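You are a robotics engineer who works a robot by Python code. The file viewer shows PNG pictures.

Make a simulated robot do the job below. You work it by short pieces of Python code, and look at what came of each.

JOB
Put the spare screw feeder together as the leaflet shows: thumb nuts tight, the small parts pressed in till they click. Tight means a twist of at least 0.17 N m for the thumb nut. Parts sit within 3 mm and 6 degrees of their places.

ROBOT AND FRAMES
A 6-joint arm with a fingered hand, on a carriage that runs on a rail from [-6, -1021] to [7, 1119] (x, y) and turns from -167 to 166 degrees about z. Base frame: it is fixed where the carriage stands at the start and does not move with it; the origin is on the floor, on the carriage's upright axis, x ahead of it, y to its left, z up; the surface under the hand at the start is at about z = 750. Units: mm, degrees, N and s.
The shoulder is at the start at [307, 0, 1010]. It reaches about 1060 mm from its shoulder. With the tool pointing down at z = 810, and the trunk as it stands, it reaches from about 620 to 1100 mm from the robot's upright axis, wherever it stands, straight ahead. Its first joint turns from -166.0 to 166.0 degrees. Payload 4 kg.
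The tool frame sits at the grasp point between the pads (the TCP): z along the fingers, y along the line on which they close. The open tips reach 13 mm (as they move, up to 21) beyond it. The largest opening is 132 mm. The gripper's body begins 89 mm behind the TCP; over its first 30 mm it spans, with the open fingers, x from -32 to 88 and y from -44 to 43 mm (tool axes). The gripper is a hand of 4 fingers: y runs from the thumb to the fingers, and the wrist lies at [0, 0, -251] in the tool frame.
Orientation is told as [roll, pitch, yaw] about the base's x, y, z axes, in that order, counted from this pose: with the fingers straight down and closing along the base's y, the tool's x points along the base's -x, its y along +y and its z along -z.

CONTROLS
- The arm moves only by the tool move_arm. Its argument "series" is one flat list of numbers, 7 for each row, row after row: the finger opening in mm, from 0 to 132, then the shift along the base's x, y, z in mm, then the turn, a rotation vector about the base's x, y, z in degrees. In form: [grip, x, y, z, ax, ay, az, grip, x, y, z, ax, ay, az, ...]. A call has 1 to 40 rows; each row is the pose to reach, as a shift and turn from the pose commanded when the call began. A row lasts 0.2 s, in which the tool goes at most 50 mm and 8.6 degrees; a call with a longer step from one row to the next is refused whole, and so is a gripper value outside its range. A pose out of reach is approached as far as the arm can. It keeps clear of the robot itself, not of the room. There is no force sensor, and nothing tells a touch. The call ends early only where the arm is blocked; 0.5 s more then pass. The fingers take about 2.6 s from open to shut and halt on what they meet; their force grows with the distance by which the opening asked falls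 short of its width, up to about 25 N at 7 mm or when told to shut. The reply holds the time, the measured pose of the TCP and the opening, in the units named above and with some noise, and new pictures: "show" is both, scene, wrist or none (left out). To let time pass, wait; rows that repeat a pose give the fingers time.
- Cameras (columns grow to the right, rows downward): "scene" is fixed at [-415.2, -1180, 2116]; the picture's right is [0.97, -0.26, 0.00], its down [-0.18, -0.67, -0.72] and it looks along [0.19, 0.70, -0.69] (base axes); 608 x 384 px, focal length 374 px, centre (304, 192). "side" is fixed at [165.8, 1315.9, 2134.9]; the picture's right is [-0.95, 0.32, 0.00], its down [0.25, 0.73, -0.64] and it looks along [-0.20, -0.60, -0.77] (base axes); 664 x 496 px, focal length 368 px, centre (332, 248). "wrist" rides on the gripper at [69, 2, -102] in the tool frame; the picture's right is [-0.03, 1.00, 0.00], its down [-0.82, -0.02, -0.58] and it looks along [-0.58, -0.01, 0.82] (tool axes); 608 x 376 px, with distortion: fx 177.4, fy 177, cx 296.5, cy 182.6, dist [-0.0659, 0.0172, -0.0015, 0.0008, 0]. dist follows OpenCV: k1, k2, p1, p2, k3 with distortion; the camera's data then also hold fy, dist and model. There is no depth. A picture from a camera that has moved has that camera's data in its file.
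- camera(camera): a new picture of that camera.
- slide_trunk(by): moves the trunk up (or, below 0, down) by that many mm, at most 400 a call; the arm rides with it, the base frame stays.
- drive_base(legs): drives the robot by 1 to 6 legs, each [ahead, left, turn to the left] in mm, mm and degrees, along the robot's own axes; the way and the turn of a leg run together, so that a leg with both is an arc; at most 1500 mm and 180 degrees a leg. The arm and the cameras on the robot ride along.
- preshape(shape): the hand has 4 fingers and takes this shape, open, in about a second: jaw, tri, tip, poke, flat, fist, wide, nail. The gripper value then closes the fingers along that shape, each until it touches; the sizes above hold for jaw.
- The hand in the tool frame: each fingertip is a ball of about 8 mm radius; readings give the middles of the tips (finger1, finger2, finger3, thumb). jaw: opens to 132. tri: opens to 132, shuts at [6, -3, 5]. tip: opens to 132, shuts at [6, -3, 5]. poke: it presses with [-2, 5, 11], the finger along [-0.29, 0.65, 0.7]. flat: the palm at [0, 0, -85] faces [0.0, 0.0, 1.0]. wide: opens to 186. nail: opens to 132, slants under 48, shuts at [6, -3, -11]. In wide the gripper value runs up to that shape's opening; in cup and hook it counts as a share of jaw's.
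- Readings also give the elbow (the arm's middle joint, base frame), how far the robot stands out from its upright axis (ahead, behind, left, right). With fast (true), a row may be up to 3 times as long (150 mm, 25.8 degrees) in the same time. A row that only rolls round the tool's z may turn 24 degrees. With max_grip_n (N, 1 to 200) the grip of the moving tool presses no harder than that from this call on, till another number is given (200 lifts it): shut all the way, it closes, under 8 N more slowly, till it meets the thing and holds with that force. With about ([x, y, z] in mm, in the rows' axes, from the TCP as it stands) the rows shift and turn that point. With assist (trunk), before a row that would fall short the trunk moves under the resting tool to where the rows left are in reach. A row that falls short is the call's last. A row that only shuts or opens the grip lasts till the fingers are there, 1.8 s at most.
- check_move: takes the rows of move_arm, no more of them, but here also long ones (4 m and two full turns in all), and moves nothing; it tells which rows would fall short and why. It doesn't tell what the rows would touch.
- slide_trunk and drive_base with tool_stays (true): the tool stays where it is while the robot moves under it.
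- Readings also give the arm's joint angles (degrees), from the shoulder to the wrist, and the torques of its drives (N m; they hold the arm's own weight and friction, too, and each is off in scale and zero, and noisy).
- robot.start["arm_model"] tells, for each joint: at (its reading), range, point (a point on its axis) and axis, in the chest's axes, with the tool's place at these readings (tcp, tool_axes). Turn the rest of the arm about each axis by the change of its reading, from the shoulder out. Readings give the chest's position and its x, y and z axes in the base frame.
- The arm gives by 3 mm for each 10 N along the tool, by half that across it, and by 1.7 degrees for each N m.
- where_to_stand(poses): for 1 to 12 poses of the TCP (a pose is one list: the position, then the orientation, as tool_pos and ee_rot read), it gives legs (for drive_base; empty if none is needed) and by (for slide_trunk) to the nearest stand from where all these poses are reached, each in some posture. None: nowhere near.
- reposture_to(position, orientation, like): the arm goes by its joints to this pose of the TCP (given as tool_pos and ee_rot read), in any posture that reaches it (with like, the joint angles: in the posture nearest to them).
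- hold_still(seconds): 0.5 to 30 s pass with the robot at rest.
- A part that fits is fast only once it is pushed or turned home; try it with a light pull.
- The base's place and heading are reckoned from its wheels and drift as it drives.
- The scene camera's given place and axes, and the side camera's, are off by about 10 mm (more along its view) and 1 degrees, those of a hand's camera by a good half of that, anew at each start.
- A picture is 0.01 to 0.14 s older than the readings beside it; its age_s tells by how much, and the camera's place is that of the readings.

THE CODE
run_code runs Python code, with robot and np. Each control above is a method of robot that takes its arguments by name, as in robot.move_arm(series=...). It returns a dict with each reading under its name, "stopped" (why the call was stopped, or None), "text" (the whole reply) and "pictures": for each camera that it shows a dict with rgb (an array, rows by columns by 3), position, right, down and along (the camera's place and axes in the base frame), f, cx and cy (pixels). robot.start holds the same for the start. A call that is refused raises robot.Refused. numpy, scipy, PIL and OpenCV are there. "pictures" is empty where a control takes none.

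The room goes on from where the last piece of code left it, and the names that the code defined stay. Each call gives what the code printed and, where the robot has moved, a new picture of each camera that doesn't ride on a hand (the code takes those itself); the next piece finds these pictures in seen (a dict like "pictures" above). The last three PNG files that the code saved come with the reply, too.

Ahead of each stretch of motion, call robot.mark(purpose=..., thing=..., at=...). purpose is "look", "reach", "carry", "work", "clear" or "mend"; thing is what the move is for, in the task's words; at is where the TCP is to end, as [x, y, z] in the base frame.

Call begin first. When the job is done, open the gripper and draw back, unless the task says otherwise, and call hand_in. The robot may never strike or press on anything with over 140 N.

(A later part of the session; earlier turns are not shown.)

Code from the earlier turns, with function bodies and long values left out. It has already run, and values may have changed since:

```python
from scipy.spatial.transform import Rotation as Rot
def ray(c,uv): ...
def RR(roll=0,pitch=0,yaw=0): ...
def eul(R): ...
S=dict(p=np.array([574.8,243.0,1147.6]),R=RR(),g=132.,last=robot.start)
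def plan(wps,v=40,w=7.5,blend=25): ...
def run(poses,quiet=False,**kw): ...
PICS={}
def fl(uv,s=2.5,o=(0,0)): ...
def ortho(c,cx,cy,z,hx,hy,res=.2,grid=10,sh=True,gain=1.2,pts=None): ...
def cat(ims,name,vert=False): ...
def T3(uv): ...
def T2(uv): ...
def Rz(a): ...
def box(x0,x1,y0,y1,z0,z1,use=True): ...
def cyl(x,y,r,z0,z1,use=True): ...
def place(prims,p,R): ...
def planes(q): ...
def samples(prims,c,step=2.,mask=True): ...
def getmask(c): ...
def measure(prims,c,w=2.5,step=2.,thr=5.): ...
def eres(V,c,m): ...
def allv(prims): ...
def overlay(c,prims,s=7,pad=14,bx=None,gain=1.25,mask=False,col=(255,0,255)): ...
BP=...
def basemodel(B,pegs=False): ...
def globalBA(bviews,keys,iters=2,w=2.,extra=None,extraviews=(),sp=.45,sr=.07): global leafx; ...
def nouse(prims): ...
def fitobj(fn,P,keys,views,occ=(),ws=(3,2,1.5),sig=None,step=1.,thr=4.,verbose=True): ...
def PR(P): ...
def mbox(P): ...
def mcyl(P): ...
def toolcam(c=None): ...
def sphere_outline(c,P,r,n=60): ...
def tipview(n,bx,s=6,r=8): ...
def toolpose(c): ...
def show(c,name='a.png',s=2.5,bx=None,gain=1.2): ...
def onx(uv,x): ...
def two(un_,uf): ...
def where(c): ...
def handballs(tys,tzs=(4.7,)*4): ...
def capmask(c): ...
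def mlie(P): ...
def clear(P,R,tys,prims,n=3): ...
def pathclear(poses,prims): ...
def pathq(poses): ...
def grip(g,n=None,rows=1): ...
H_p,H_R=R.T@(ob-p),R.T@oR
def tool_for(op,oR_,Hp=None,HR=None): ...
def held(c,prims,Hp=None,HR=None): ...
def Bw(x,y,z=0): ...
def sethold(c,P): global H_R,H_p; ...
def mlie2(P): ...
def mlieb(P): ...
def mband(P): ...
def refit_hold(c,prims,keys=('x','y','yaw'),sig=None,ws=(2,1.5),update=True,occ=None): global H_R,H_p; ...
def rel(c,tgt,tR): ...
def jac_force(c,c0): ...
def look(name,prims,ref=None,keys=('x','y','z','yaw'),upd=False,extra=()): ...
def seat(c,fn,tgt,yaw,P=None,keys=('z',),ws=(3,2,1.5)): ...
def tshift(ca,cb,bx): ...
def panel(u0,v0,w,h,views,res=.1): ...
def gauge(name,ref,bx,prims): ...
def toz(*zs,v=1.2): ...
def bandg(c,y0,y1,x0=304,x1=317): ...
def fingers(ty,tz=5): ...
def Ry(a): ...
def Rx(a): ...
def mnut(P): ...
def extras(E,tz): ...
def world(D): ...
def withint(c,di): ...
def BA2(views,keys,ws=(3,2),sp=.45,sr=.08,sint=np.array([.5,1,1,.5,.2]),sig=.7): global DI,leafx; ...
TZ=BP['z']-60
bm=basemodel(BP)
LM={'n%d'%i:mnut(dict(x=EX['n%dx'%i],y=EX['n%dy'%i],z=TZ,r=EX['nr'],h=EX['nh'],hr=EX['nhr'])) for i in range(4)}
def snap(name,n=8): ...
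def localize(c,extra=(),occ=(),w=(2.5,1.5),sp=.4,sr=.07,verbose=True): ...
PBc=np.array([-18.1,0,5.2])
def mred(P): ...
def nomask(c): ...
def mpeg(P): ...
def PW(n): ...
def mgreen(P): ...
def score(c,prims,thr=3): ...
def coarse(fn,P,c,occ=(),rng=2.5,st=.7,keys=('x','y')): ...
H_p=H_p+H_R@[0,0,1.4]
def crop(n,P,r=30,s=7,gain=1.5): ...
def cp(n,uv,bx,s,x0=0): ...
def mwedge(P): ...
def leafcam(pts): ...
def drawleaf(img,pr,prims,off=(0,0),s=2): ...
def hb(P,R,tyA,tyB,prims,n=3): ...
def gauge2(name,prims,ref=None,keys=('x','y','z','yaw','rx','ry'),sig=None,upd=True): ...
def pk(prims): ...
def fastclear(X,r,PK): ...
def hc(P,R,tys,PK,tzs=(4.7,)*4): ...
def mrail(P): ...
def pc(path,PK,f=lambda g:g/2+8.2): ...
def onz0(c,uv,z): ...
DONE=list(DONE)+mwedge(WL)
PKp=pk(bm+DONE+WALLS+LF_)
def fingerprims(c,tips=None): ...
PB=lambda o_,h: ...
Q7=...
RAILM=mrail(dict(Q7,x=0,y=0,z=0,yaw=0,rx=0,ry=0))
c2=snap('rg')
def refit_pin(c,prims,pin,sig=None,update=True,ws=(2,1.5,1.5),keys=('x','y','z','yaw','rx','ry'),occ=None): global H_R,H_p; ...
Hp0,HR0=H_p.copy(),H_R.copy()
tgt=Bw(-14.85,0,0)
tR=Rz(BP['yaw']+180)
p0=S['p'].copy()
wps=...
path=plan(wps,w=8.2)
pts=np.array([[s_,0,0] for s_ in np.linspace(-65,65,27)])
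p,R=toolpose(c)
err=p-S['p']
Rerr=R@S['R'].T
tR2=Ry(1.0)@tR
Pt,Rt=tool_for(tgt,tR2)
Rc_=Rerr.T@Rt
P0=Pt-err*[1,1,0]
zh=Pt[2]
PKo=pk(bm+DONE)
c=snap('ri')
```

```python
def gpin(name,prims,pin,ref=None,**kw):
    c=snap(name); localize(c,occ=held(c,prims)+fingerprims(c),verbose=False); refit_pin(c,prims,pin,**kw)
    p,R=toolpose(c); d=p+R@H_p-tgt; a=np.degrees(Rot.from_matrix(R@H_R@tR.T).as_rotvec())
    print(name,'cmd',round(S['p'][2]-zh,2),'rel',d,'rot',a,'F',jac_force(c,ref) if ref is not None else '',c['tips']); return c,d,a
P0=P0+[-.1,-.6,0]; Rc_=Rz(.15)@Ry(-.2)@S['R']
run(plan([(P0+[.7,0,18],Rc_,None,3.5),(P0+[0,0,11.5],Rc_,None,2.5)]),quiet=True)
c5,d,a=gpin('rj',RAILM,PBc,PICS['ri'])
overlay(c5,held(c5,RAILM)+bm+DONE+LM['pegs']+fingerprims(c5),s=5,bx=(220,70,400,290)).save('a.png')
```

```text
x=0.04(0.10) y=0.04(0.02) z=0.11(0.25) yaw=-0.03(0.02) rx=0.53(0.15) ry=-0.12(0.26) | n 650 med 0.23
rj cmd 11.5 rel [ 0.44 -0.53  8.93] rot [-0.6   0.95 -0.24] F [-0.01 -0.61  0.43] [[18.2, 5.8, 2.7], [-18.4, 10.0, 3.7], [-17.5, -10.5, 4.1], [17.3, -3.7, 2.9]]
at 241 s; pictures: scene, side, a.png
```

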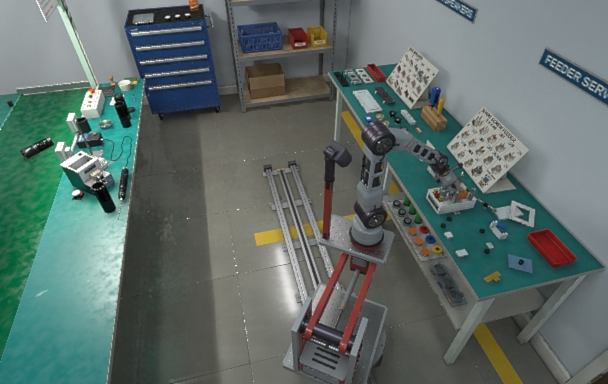

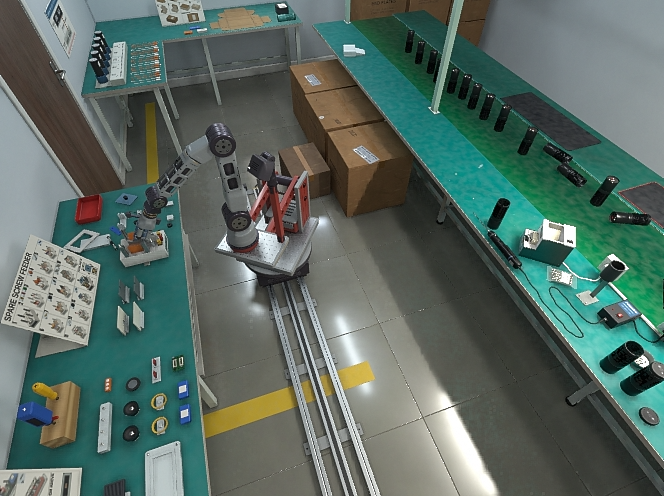

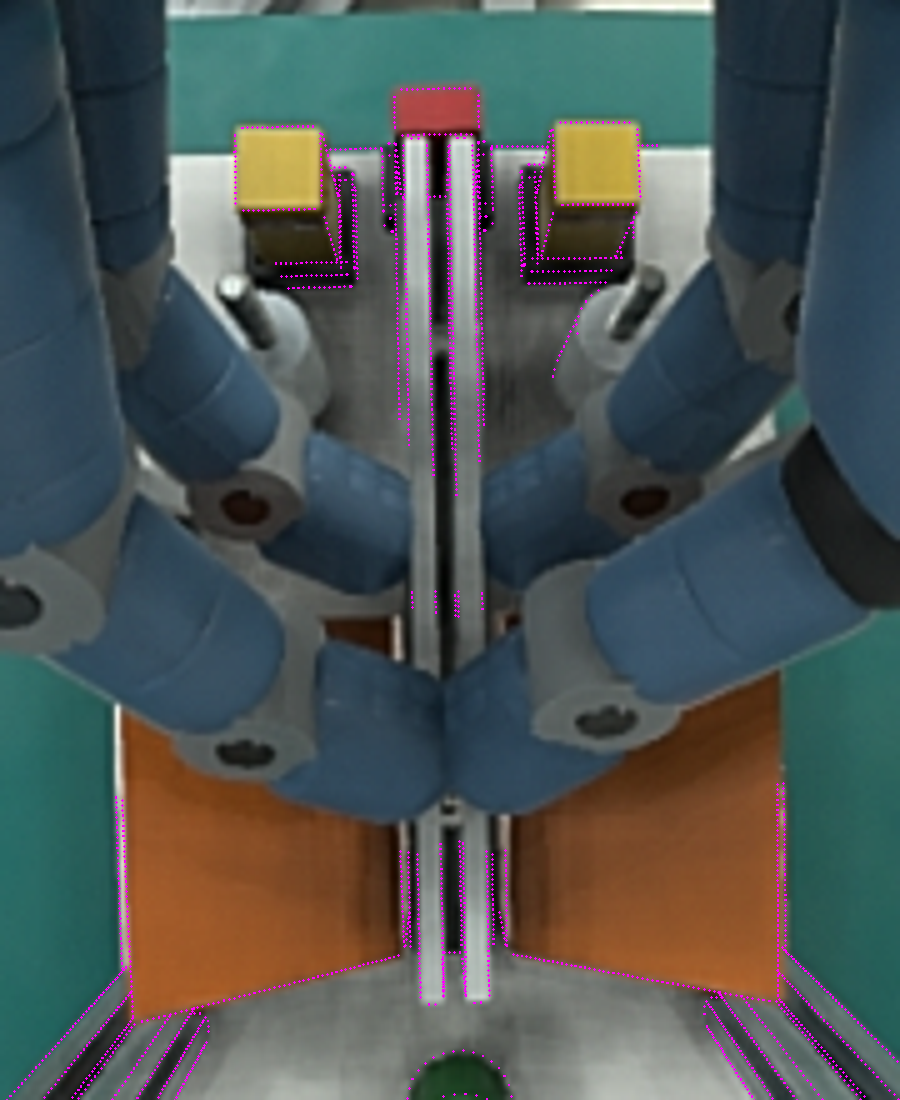

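```python
P0=P0+[-.3,.35,0]
robot.mark(purpose='work',thing='rail',at=[P0[0],P0[1],zh+3])
toz(5.5); c,d,a=gpin('rk',RAILM,PBc,c5)
overlay(c,held(c,RAILM)+bm+DONE+LM['pegs']+fingerprims(c),s=5,bx=(220,70,400,290)).save('a.png')
```

```text
x=1.25(0.31) y=0.04(0.02) z=0.11(0.17) yaw=-0.04(0.02) rx=0.45(0.17) ry=1.90(0.56) | n 645 med 0.26
rk cmd 5.5 rel [-0.48 -0.39  4.01] rot [-1.06 -0.97 -0.28] F [ 1.33  0.15 -1.34] [[18.2, 5.8, 2.7], [-18.4, 10.0, 3.7], [-17.5, -10.5, 4.1], [17.3, -3.7, 2.9]]
at 242 s; pictures: scene, side, a.png
```

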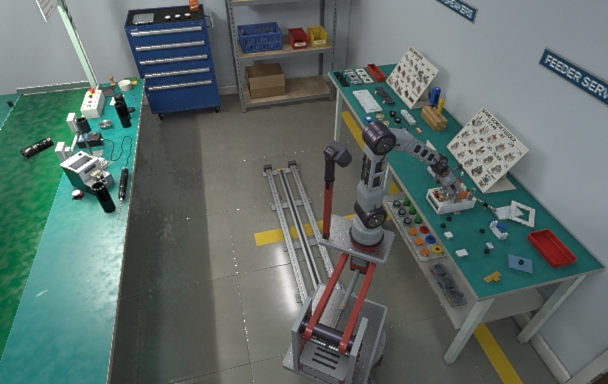

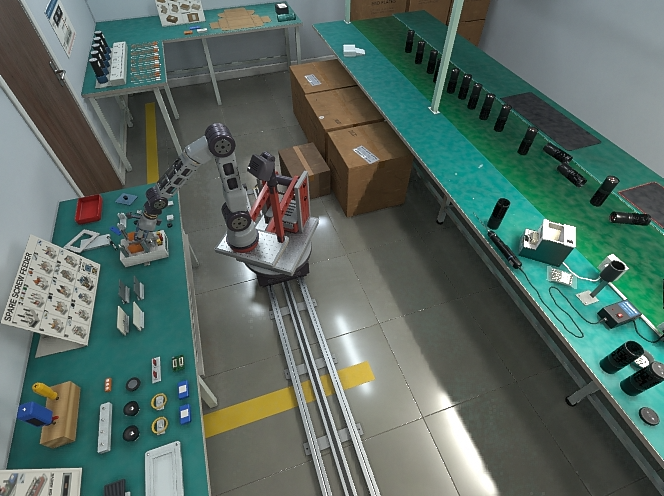

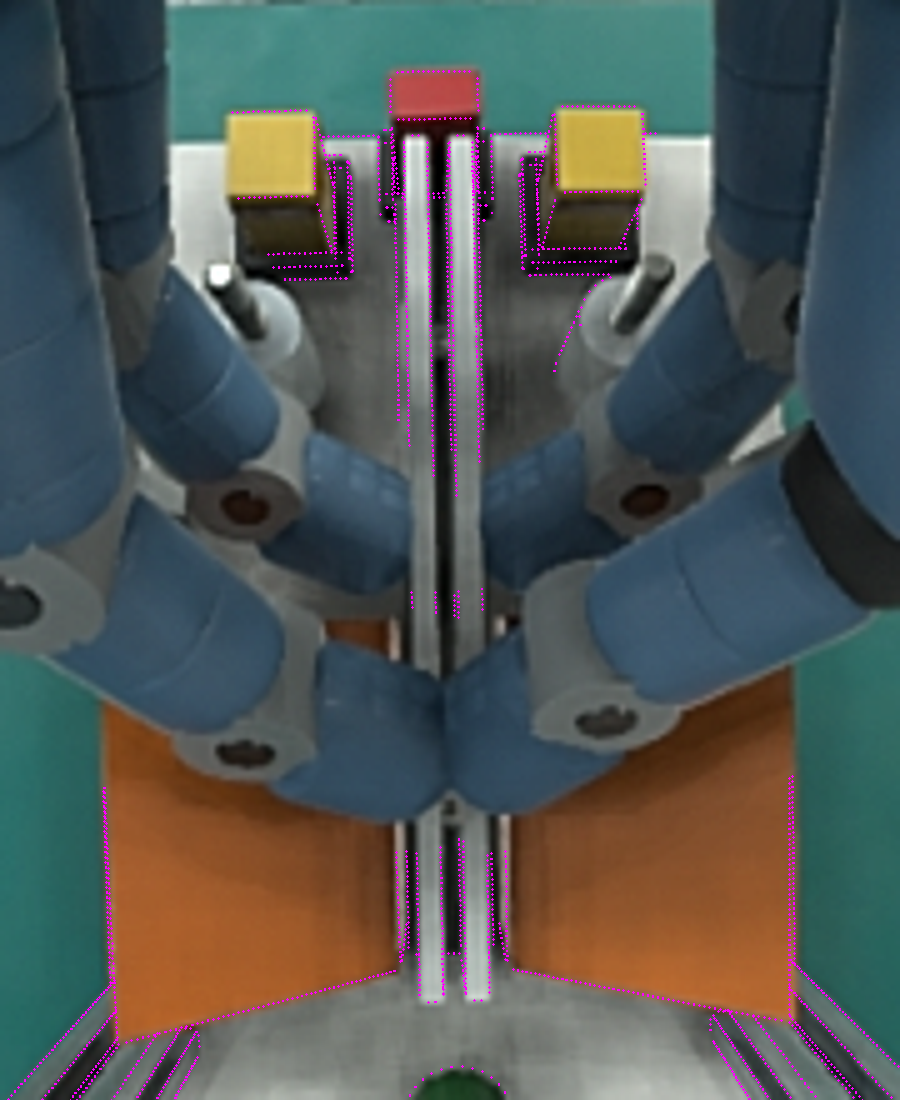

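```python
toz(2.2); c,d,a=gpin('rl',RAILM,PBc,c5,keys=('y','z','yaw','rx'),update=False); print(tshift(c5,c,(296,92,320,112)),tshift(c5,c,(298,255,322,275)))
overlay(c,held(c,RAILM)+bm+DONE+LM['pegs']+fingerprims(c),s=5,bx=(220,70,400,290)).save('a.png')
```

```text
y=-0.02(0.02) z=-0.00(0.17) yaw=0.00(0.02) rx=-0.20(0.17) | n 643 med 0.26
rl cmd 2.2 rel [-0.26 -0.45  1.19] rot [-1.1  -0.94 -0.29] F [ 0.63  0.35 -0.75] [[18.2, 5.8, 2.7], [-18.4, 10.0, 3.7], [-17.5, -10.5, 4.1], [17.3, -3.7, 2.9]]
[-0.03 -0.37] [-0.02  1.01]
at 243 s; pictures: scene, side, a.png
```

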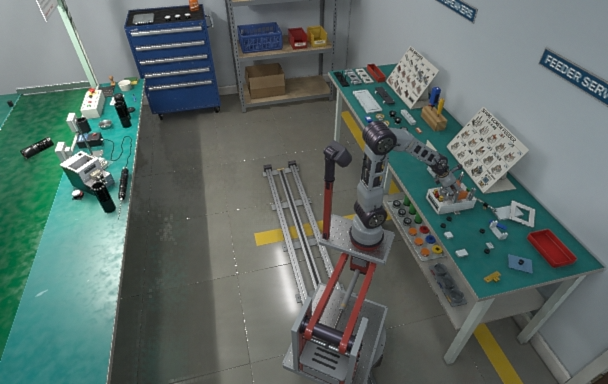

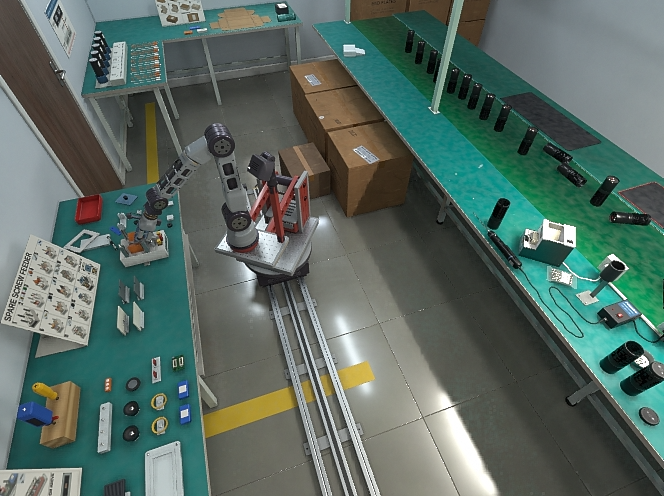

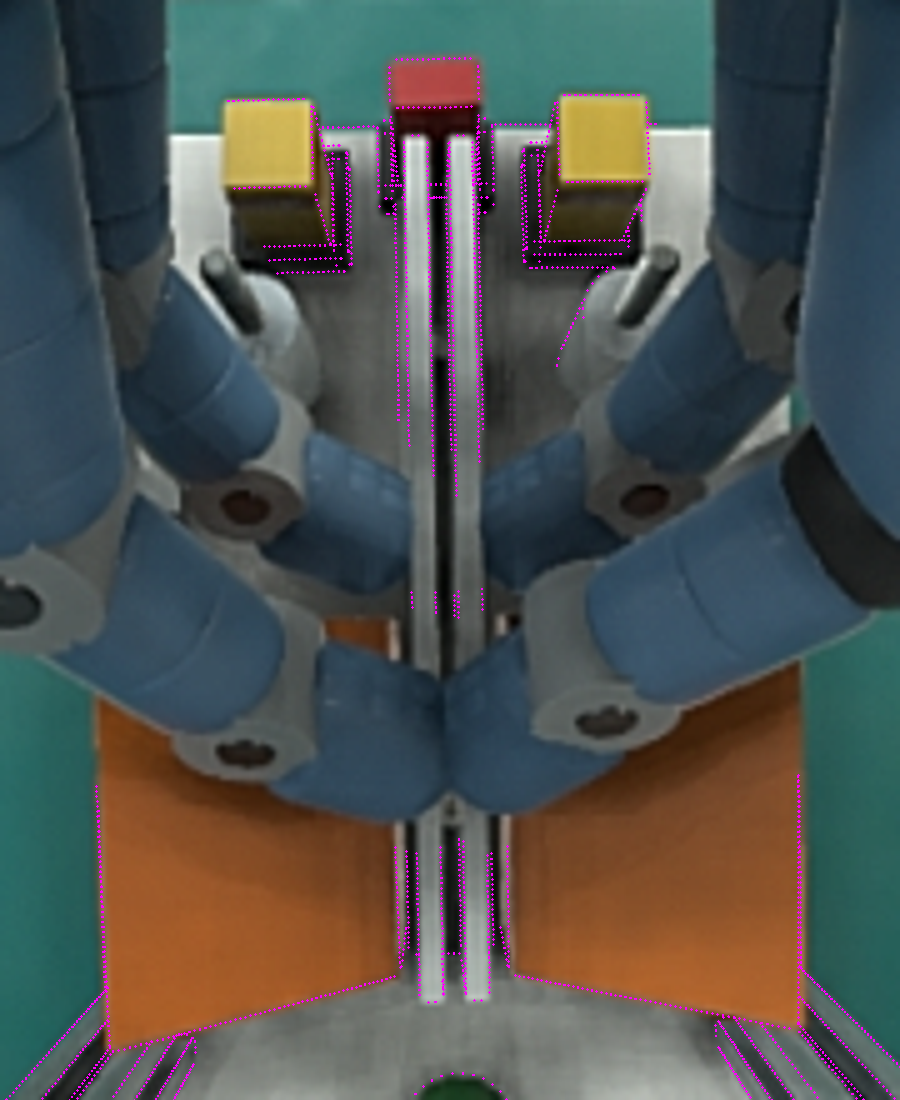

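```python
ims=[ortho(v,800,-240,TZ+4,70,70,res=.28) for v in('ri','rh','rb','o4')]; cat([cat(ims[:2],None),cat(ims[2:],None)],'a.png',True)
```

```text
at 243 s; pictures: a.png
```

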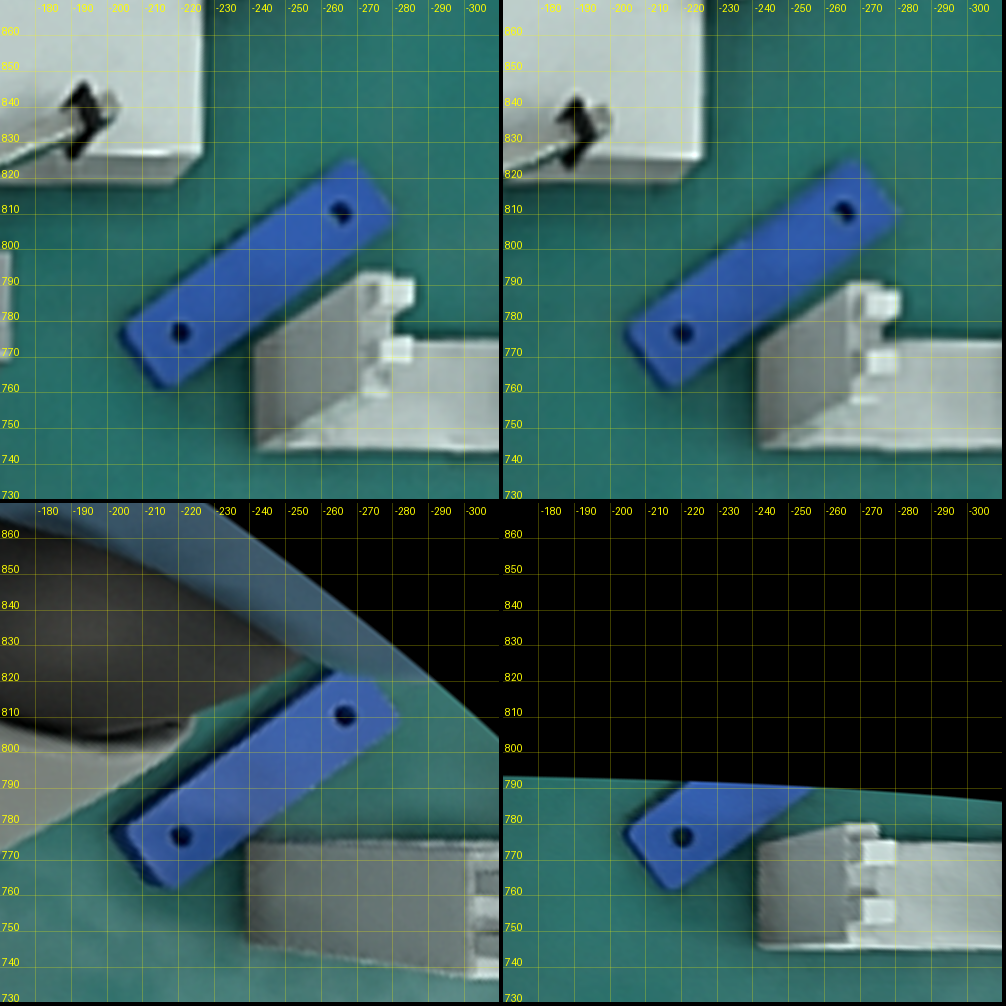

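```python
def mplate(P):
    a,b=P['a']/2,P['b']/2; return place([box(-a,a,-b,b,0,P['h'])]+[cyl(s_*P['d']/2,0,P['hr'],P['h']-.01,P['h']+.02) for s_ in(-1,1)],*PR(P))
def mU(P):
    a,b=P['a']/2,P['b']/2; return place([box(-a,a,-b,b,0,P['t']),box(-a,a,b-P['w'],b,P['t'],P['h']),box(-a,a,-b,-b+P['w'],P['t'],P['h'])],*PR(P))
ims=[crop(v,[770,-275,765],r=r_,s=330/r_) for v,r_ in(('rh',55),('o4',75),('rb',55),('ri',55))]; cat([cat(ims[:2],None),cat(ims[2:],None)],'b.png',True)
BLU=fitobj(mplate,dict(x=793,y=-243,z=TZ,yaw=-53,a=78,b=18.5,h=4,d=56.2,hr=2.9),['x','y','yaw','a','b','h','d','hr'],['ri','rh','rb','o4','rc','rd','re','rj'],occ=bm)
cat([overlay(v,mplate(BLU),s=6) for v in('ri','rb','rc','o4')],'a.png')
```

```text
rh (105, 228, 215, 338)
o4 (43, 276, 193, 426)
rb (506, -21, 616, 88)
ri (87, 238, 197, 348)
x=793.57(0.04) y=-242.66(0.06) yaw=-53.33(0.06) a=80.04(0.14) b=22.10(0.05) h=4.40(0.04) d=56.10(0.11) hr=2.66(0.03) | n 1377 med 0.12
at 243 s; pictures: b.png, a.png
```

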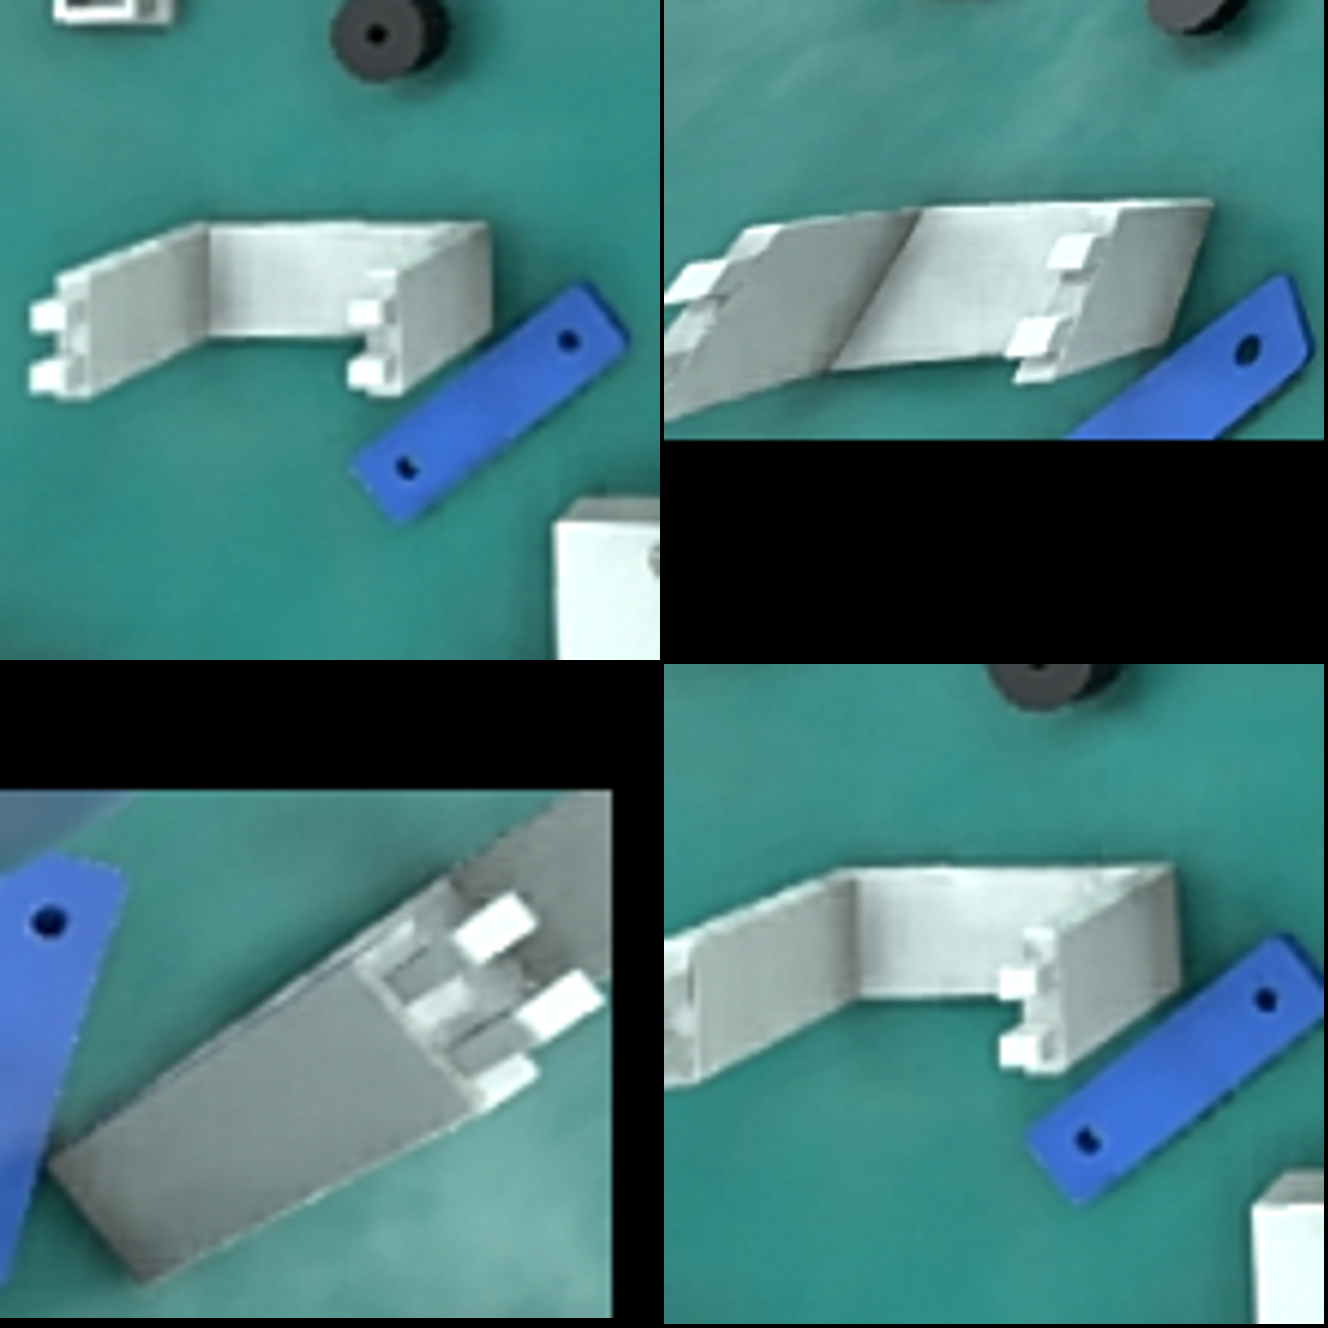

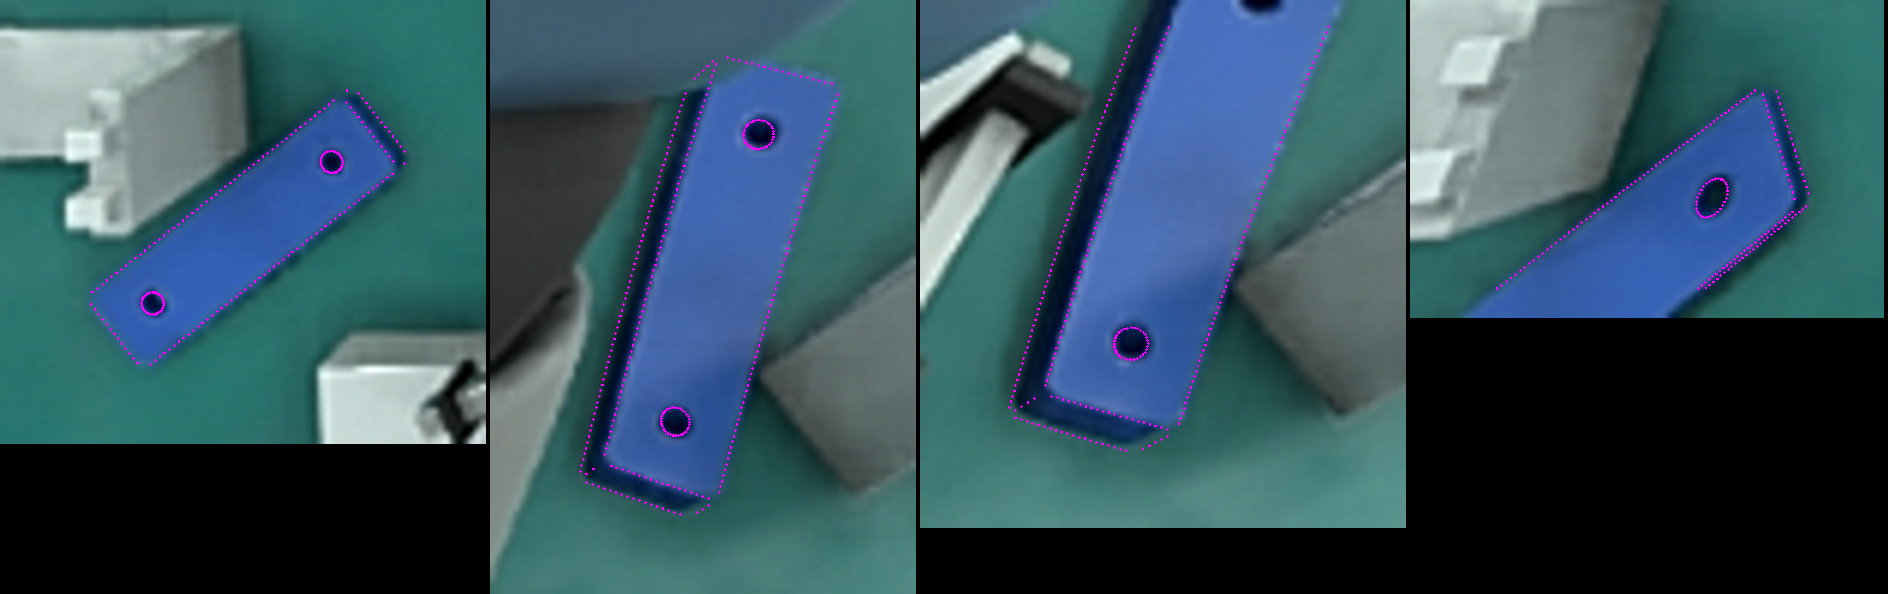

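```python
UH=fitobj(mU,dict(x=760,y=-280,z=TZ,yaw=0,a=30,b=80,t=3,w=7,h=44),['x','y','yaw','a','b','t','w','h'],['ri','rh','rb','o4','rj','ra'],ws=(5,3,2,1.5),sig=dict(h=10,b=10))
cat([overlay(v,mU(UH),s=4) for v in('rh','rb','o4')],'b.png')
cat([ortho(v,830,-260,TZ+4,170,170,res=.45,grid=20) for v in('rh','b0')],'a.png')
```

```text
x=760.42(0.03) y=-285.91(0.07) yaw=-0.18(0.04) a=29.78(0.04) b=84.48(0.09) t=1.01(0.08) w=7.75(0.07) h=38.71(0.07) | n 2248 med 0.23
at 243 s; pictures: b.png, a.png
```

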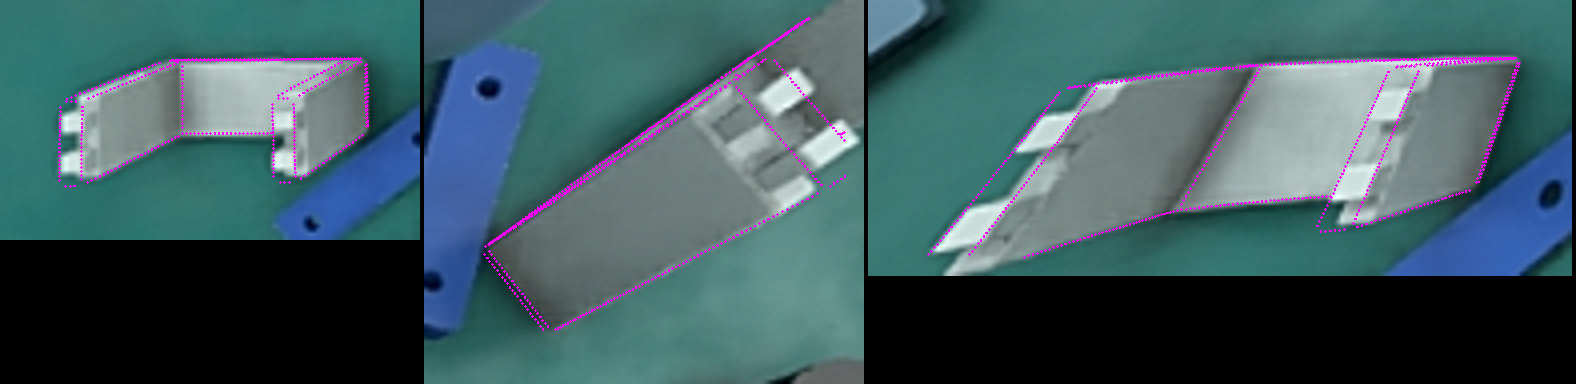

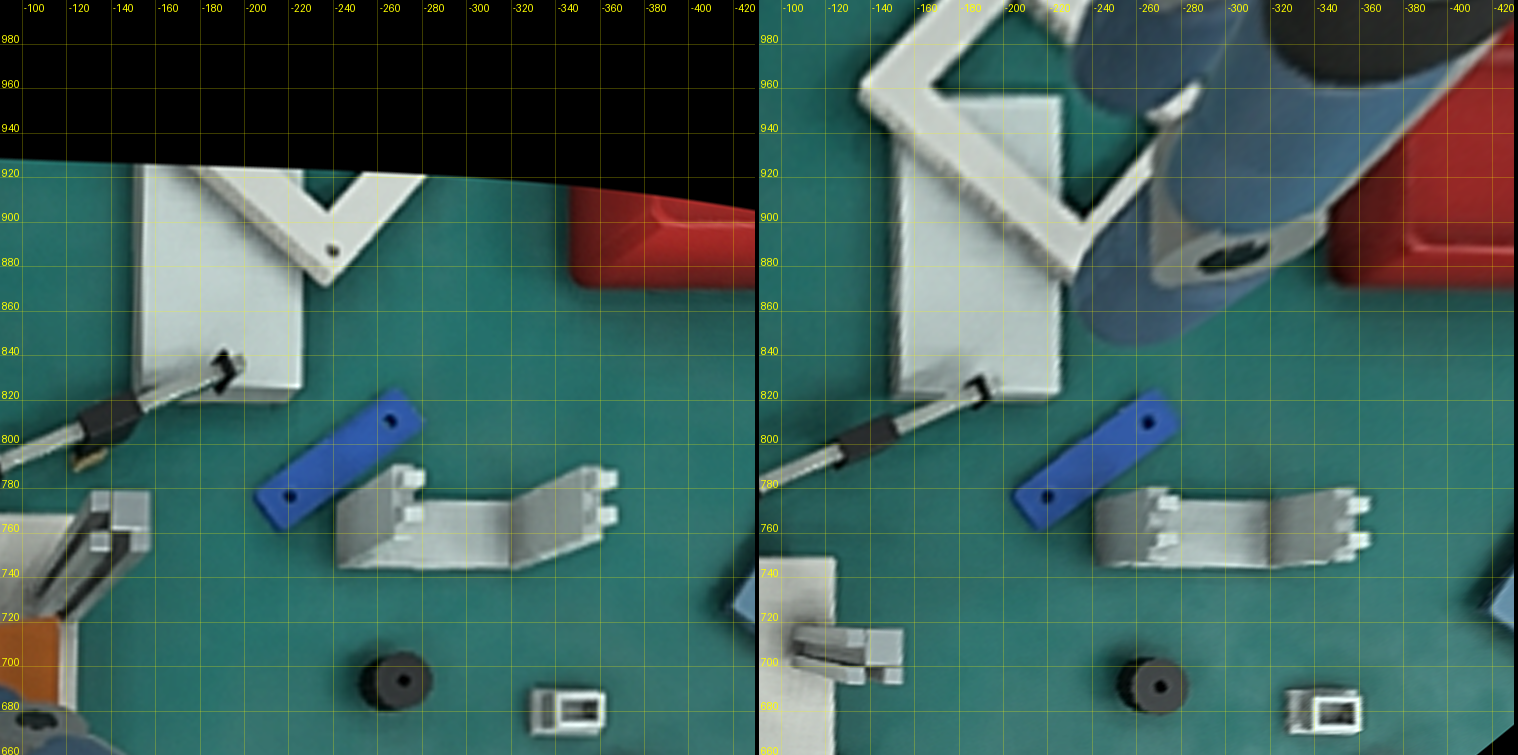

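```python
p0=S['p'].copy(); robot.mark(purpose='clear',thing='rail',at=(p0+[0,0,100]).tolist())
grip(15)
run(plan([(p0+[0,0,10],None,15,4),(p0+[0,0,42],None,15,8),(p0+[4,-3,75],None,15,16),(p0+[25,-25,105],RR(0,22,-165),22,22)]))
c=snap('rm'); RS=dict(Q7,x=tgt[0],y=tgt[1],z=tgt[2],yaw=BP['yaw'],rx=0,ry=0); localize(c,occ=mrail(RS)+fingerprims(c)); where(c)
RS=fitobj(mrail,RS,['x','y','z','yaw'],[c],occ=bm+DONE+fingerprims(c),ws=(2,1.5)); print(Rz(.29)@(PR(RS)[0]-Bw(0,0,0)))
overlay(c,mrail(RS)+bm+DONE+fingerprims(c),s=3.5,bx=(130,40,490,340)).save('a.png')
```

```text
t 243.9 pos [636.7, -44.7, 849.0] rot [0.3, 34.9, 179.7] grip 14.3 | cmd [636.43 -45.75 848.48] [  0.46  34.47 179.68] | q [47.1, -7.6, 0.0, 136.0, -11.8, 17.4, 105.9] stopped: None
tips [[16.9, 15.3, 5.0], [-17.6, 16.0, 5.1], [-17.6, -16.4, 4.5], [18.3, -15.5, 6.1]]
t 246.8 pos [660.4, -70.0, 953.2] rot [-0.5, 22.2, -164.7] grip 20.0 | cmd [661.43 -70.75 953.48] [   0.   22. -165.] | q [56.3, -4.3, 0.0, 111.2, 9.5, 52.6, 66.3] stopped: None
loc e [ 0.57  0.45  0.13  0.05 -0.04 -0.02] n 369 med 0.15
tool [661.25 -68.71 952.92] [  -0.45   22.2  -164.72] err [-0.18  2.04 -0.56] [ 0.46 -0.08  0.45]
x=631.47(0.32) y=-44.28(0.25) z=815.44(3.41) yaw=-1.42(0.26) | n 124 med 0.23
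[-14.6    0.07   5.57]
at 247 s; pictures: scene, side, a.png
```

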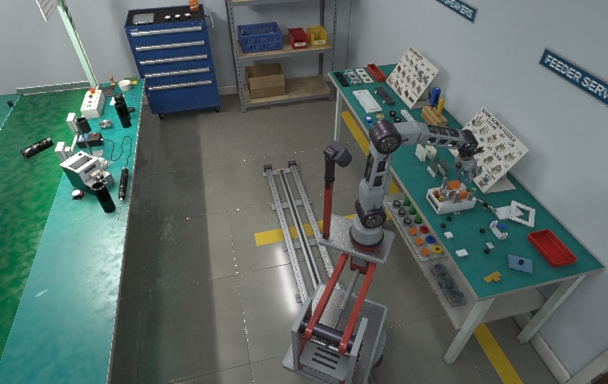

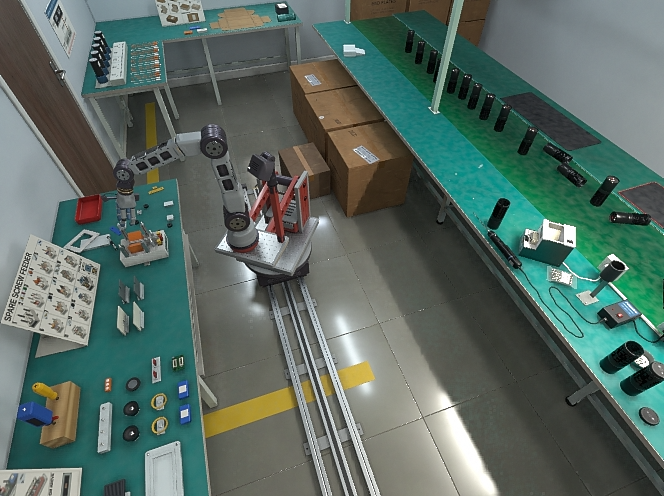

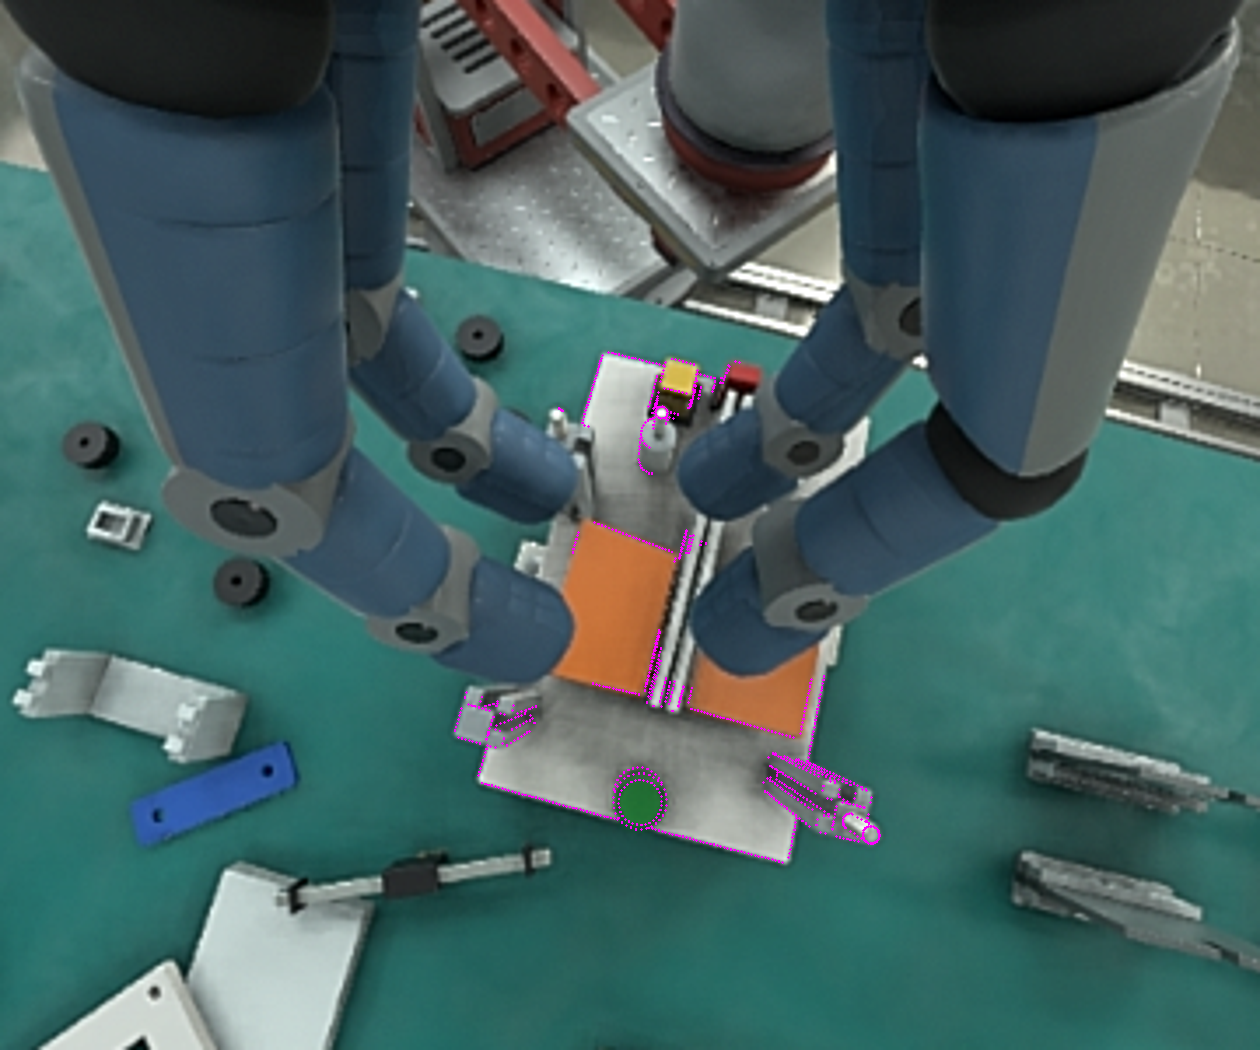

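```python
RS=dict(Q7,x=tgt[0],y=tgt[1],z=tgt[2],yaw=BP['yaw'],rx=0,ry=0); DONE=list(DONE)+mrail(RS); LM.pop('pegs',None)
UP=mU(dict(UH,h=46,t=2)); RISER=[box(818,955,-219,-148,TZ,TZ+11)]
op,oR=PR(BLU); Rg=RR(0,0,BLU['yaw']); Pg=op+oR@[30,0,0]
robot.mark(purpose='reach',thing='blue plate',at=(Pg+[0,0,5]).tolist())
r=robot.preshape(shape='nail'); S['g']=132; S['last']=r; print(r['fingertips'],r['grip_width'])
path=plan([([735,-170,945],RR(0,9,-110),70,35),(Pg+[0,6,115],RR(0,0,-62),31,30),(Pg+[0,0,80],Rg,31,16),(Pg+[0,0,62],Rg,31,9)],w=8.2); print(len(path),pc(path,pk(bm+UP)))
r=run(path); c=snap('p1'); localize(c,occ=fingerprims(c)); where(c); print(c['tips'])
overlay(c,mplate(BLU)+UP,s=2.5,bx=(0,0,608,376)).save('a.png')
```

```text
[[18.0, 73.2, 5.6], [-17.8, 71.8, 4.5], [-18.4, -72.8, 5.4], [17.5, -72.9, 4.8]] 124.0
18 (11.8, 36, [18.0, -24.0, 5.0])
t 251.7 pos [811.0, -266.6, 807.9] rot [-0.1, 0.3, -53.5] grip 30.1 | cmd [ 811.49 -266.72  811.87] [  0.     0.   -53.33] | q [70.0, 36.4, 0.0, 73.1, 0.2, 70.9, -54.0] stopped: None
loc e [ 1.34  0.04 -0.26 -0.03 -0.1   0.06] n 126 med 0.32
tool [ 811.81 -266.27  808.73] [ -0.07   0.26 -53.47] err [ 0.32  0.45 -3.14] [ 0.16  0.21 -0.14]
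[[17.6, 22.8, -10.1], [-17.8, 22.6, -11.3], [-18.3, -23.3, -10.5], [18.0, -23.6, -10.8]]
at 252 s; pictures: scene, side, a.png
```

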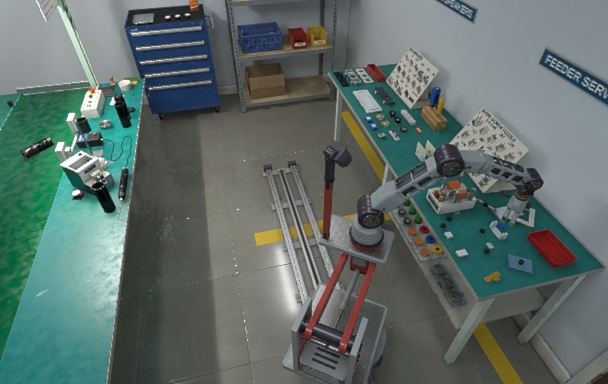

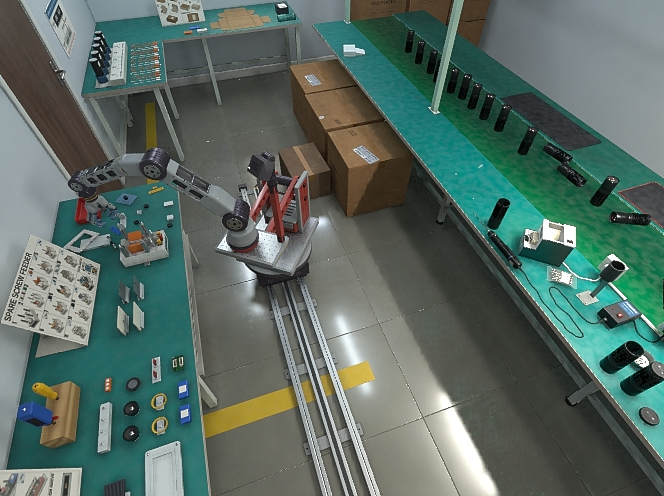

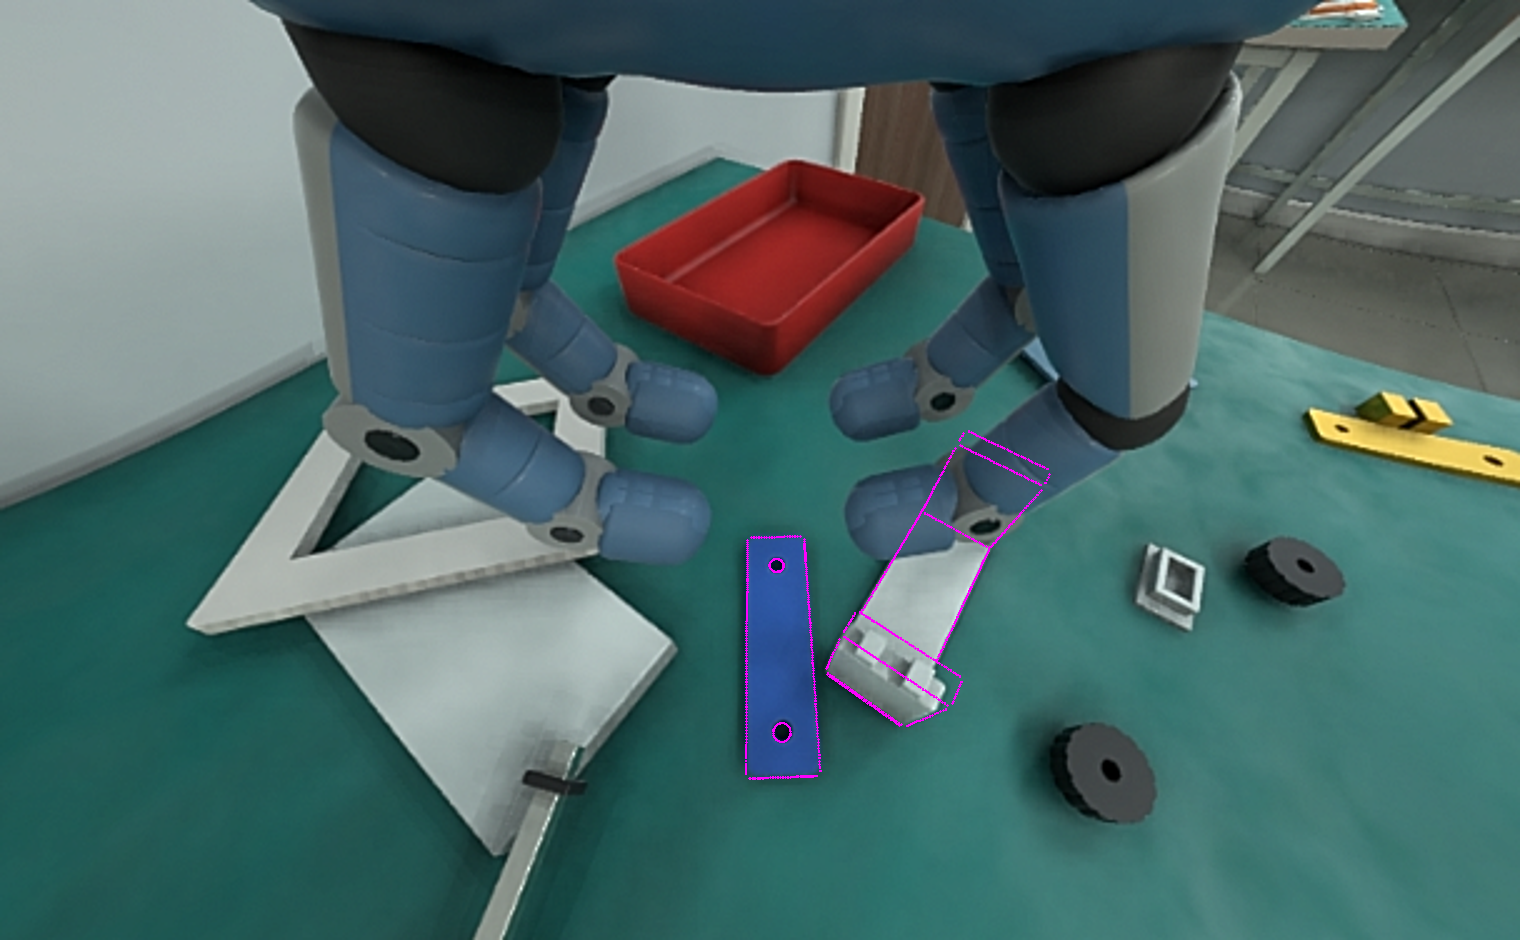

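```python
def onx(c,uv,x):
    p,R=toolpose(c); o,d=ray(c,fl(uv,2.5)); o=R.T@(o-p); d=R.T@d; return (o+d*(x-o[0])/d[0]).round(1)
for n,pts in(('rb',[((617,552),27),((493,468),28.5),((913,535),27),((644,428),-9),((902,424),-9)]),('p1',[((566,535),27),((392,445),28.5),((986,526),27),((601,405),-9),((944,400),-9)])):
    print(n,PICS[n]['tips'],[onx(PICS[n],uv,x).tolist() for uv,x in pts])
show(c,'a.png',7,(200,135,410,235),1.5)
cat([crop('p1',[900,-200,760],r=100,s=4),crop('rm',[880,-200,760],r=50,s=8)],'b.png')
```

```text
rb [[18.1, 20.2, 5.6], [-17.1, 20.2, 4.5], [-18.1, -19.8, 5.7], [17.6, -20.7, 5.2]] [[27.0, 35.8, -11.1], [28.5, 45.7, -44.7], [27.0, -28.9, -16.0], [-9.0, 34.8, -11.9], [-9.0, -34.4, -11.7]]
p1 [[17.6, 22.8, -10.1], [-17.8, 22.6, -11.3], [-18.3, -23.3, -10.5], [18.0, -23.6, -10.8]] [[27.0, 44.0, -19.4], [28.5, 57.9, -51.0], [27.0, -43.9, -19.2], [-9.0, 43.6, -20.8], [-9.0, -43.3, -20.6]]
p1 (90, 124, 290, 324)
rm (143, 279, 243, 379)
at 252 s; pictures: a.png, b.png
```

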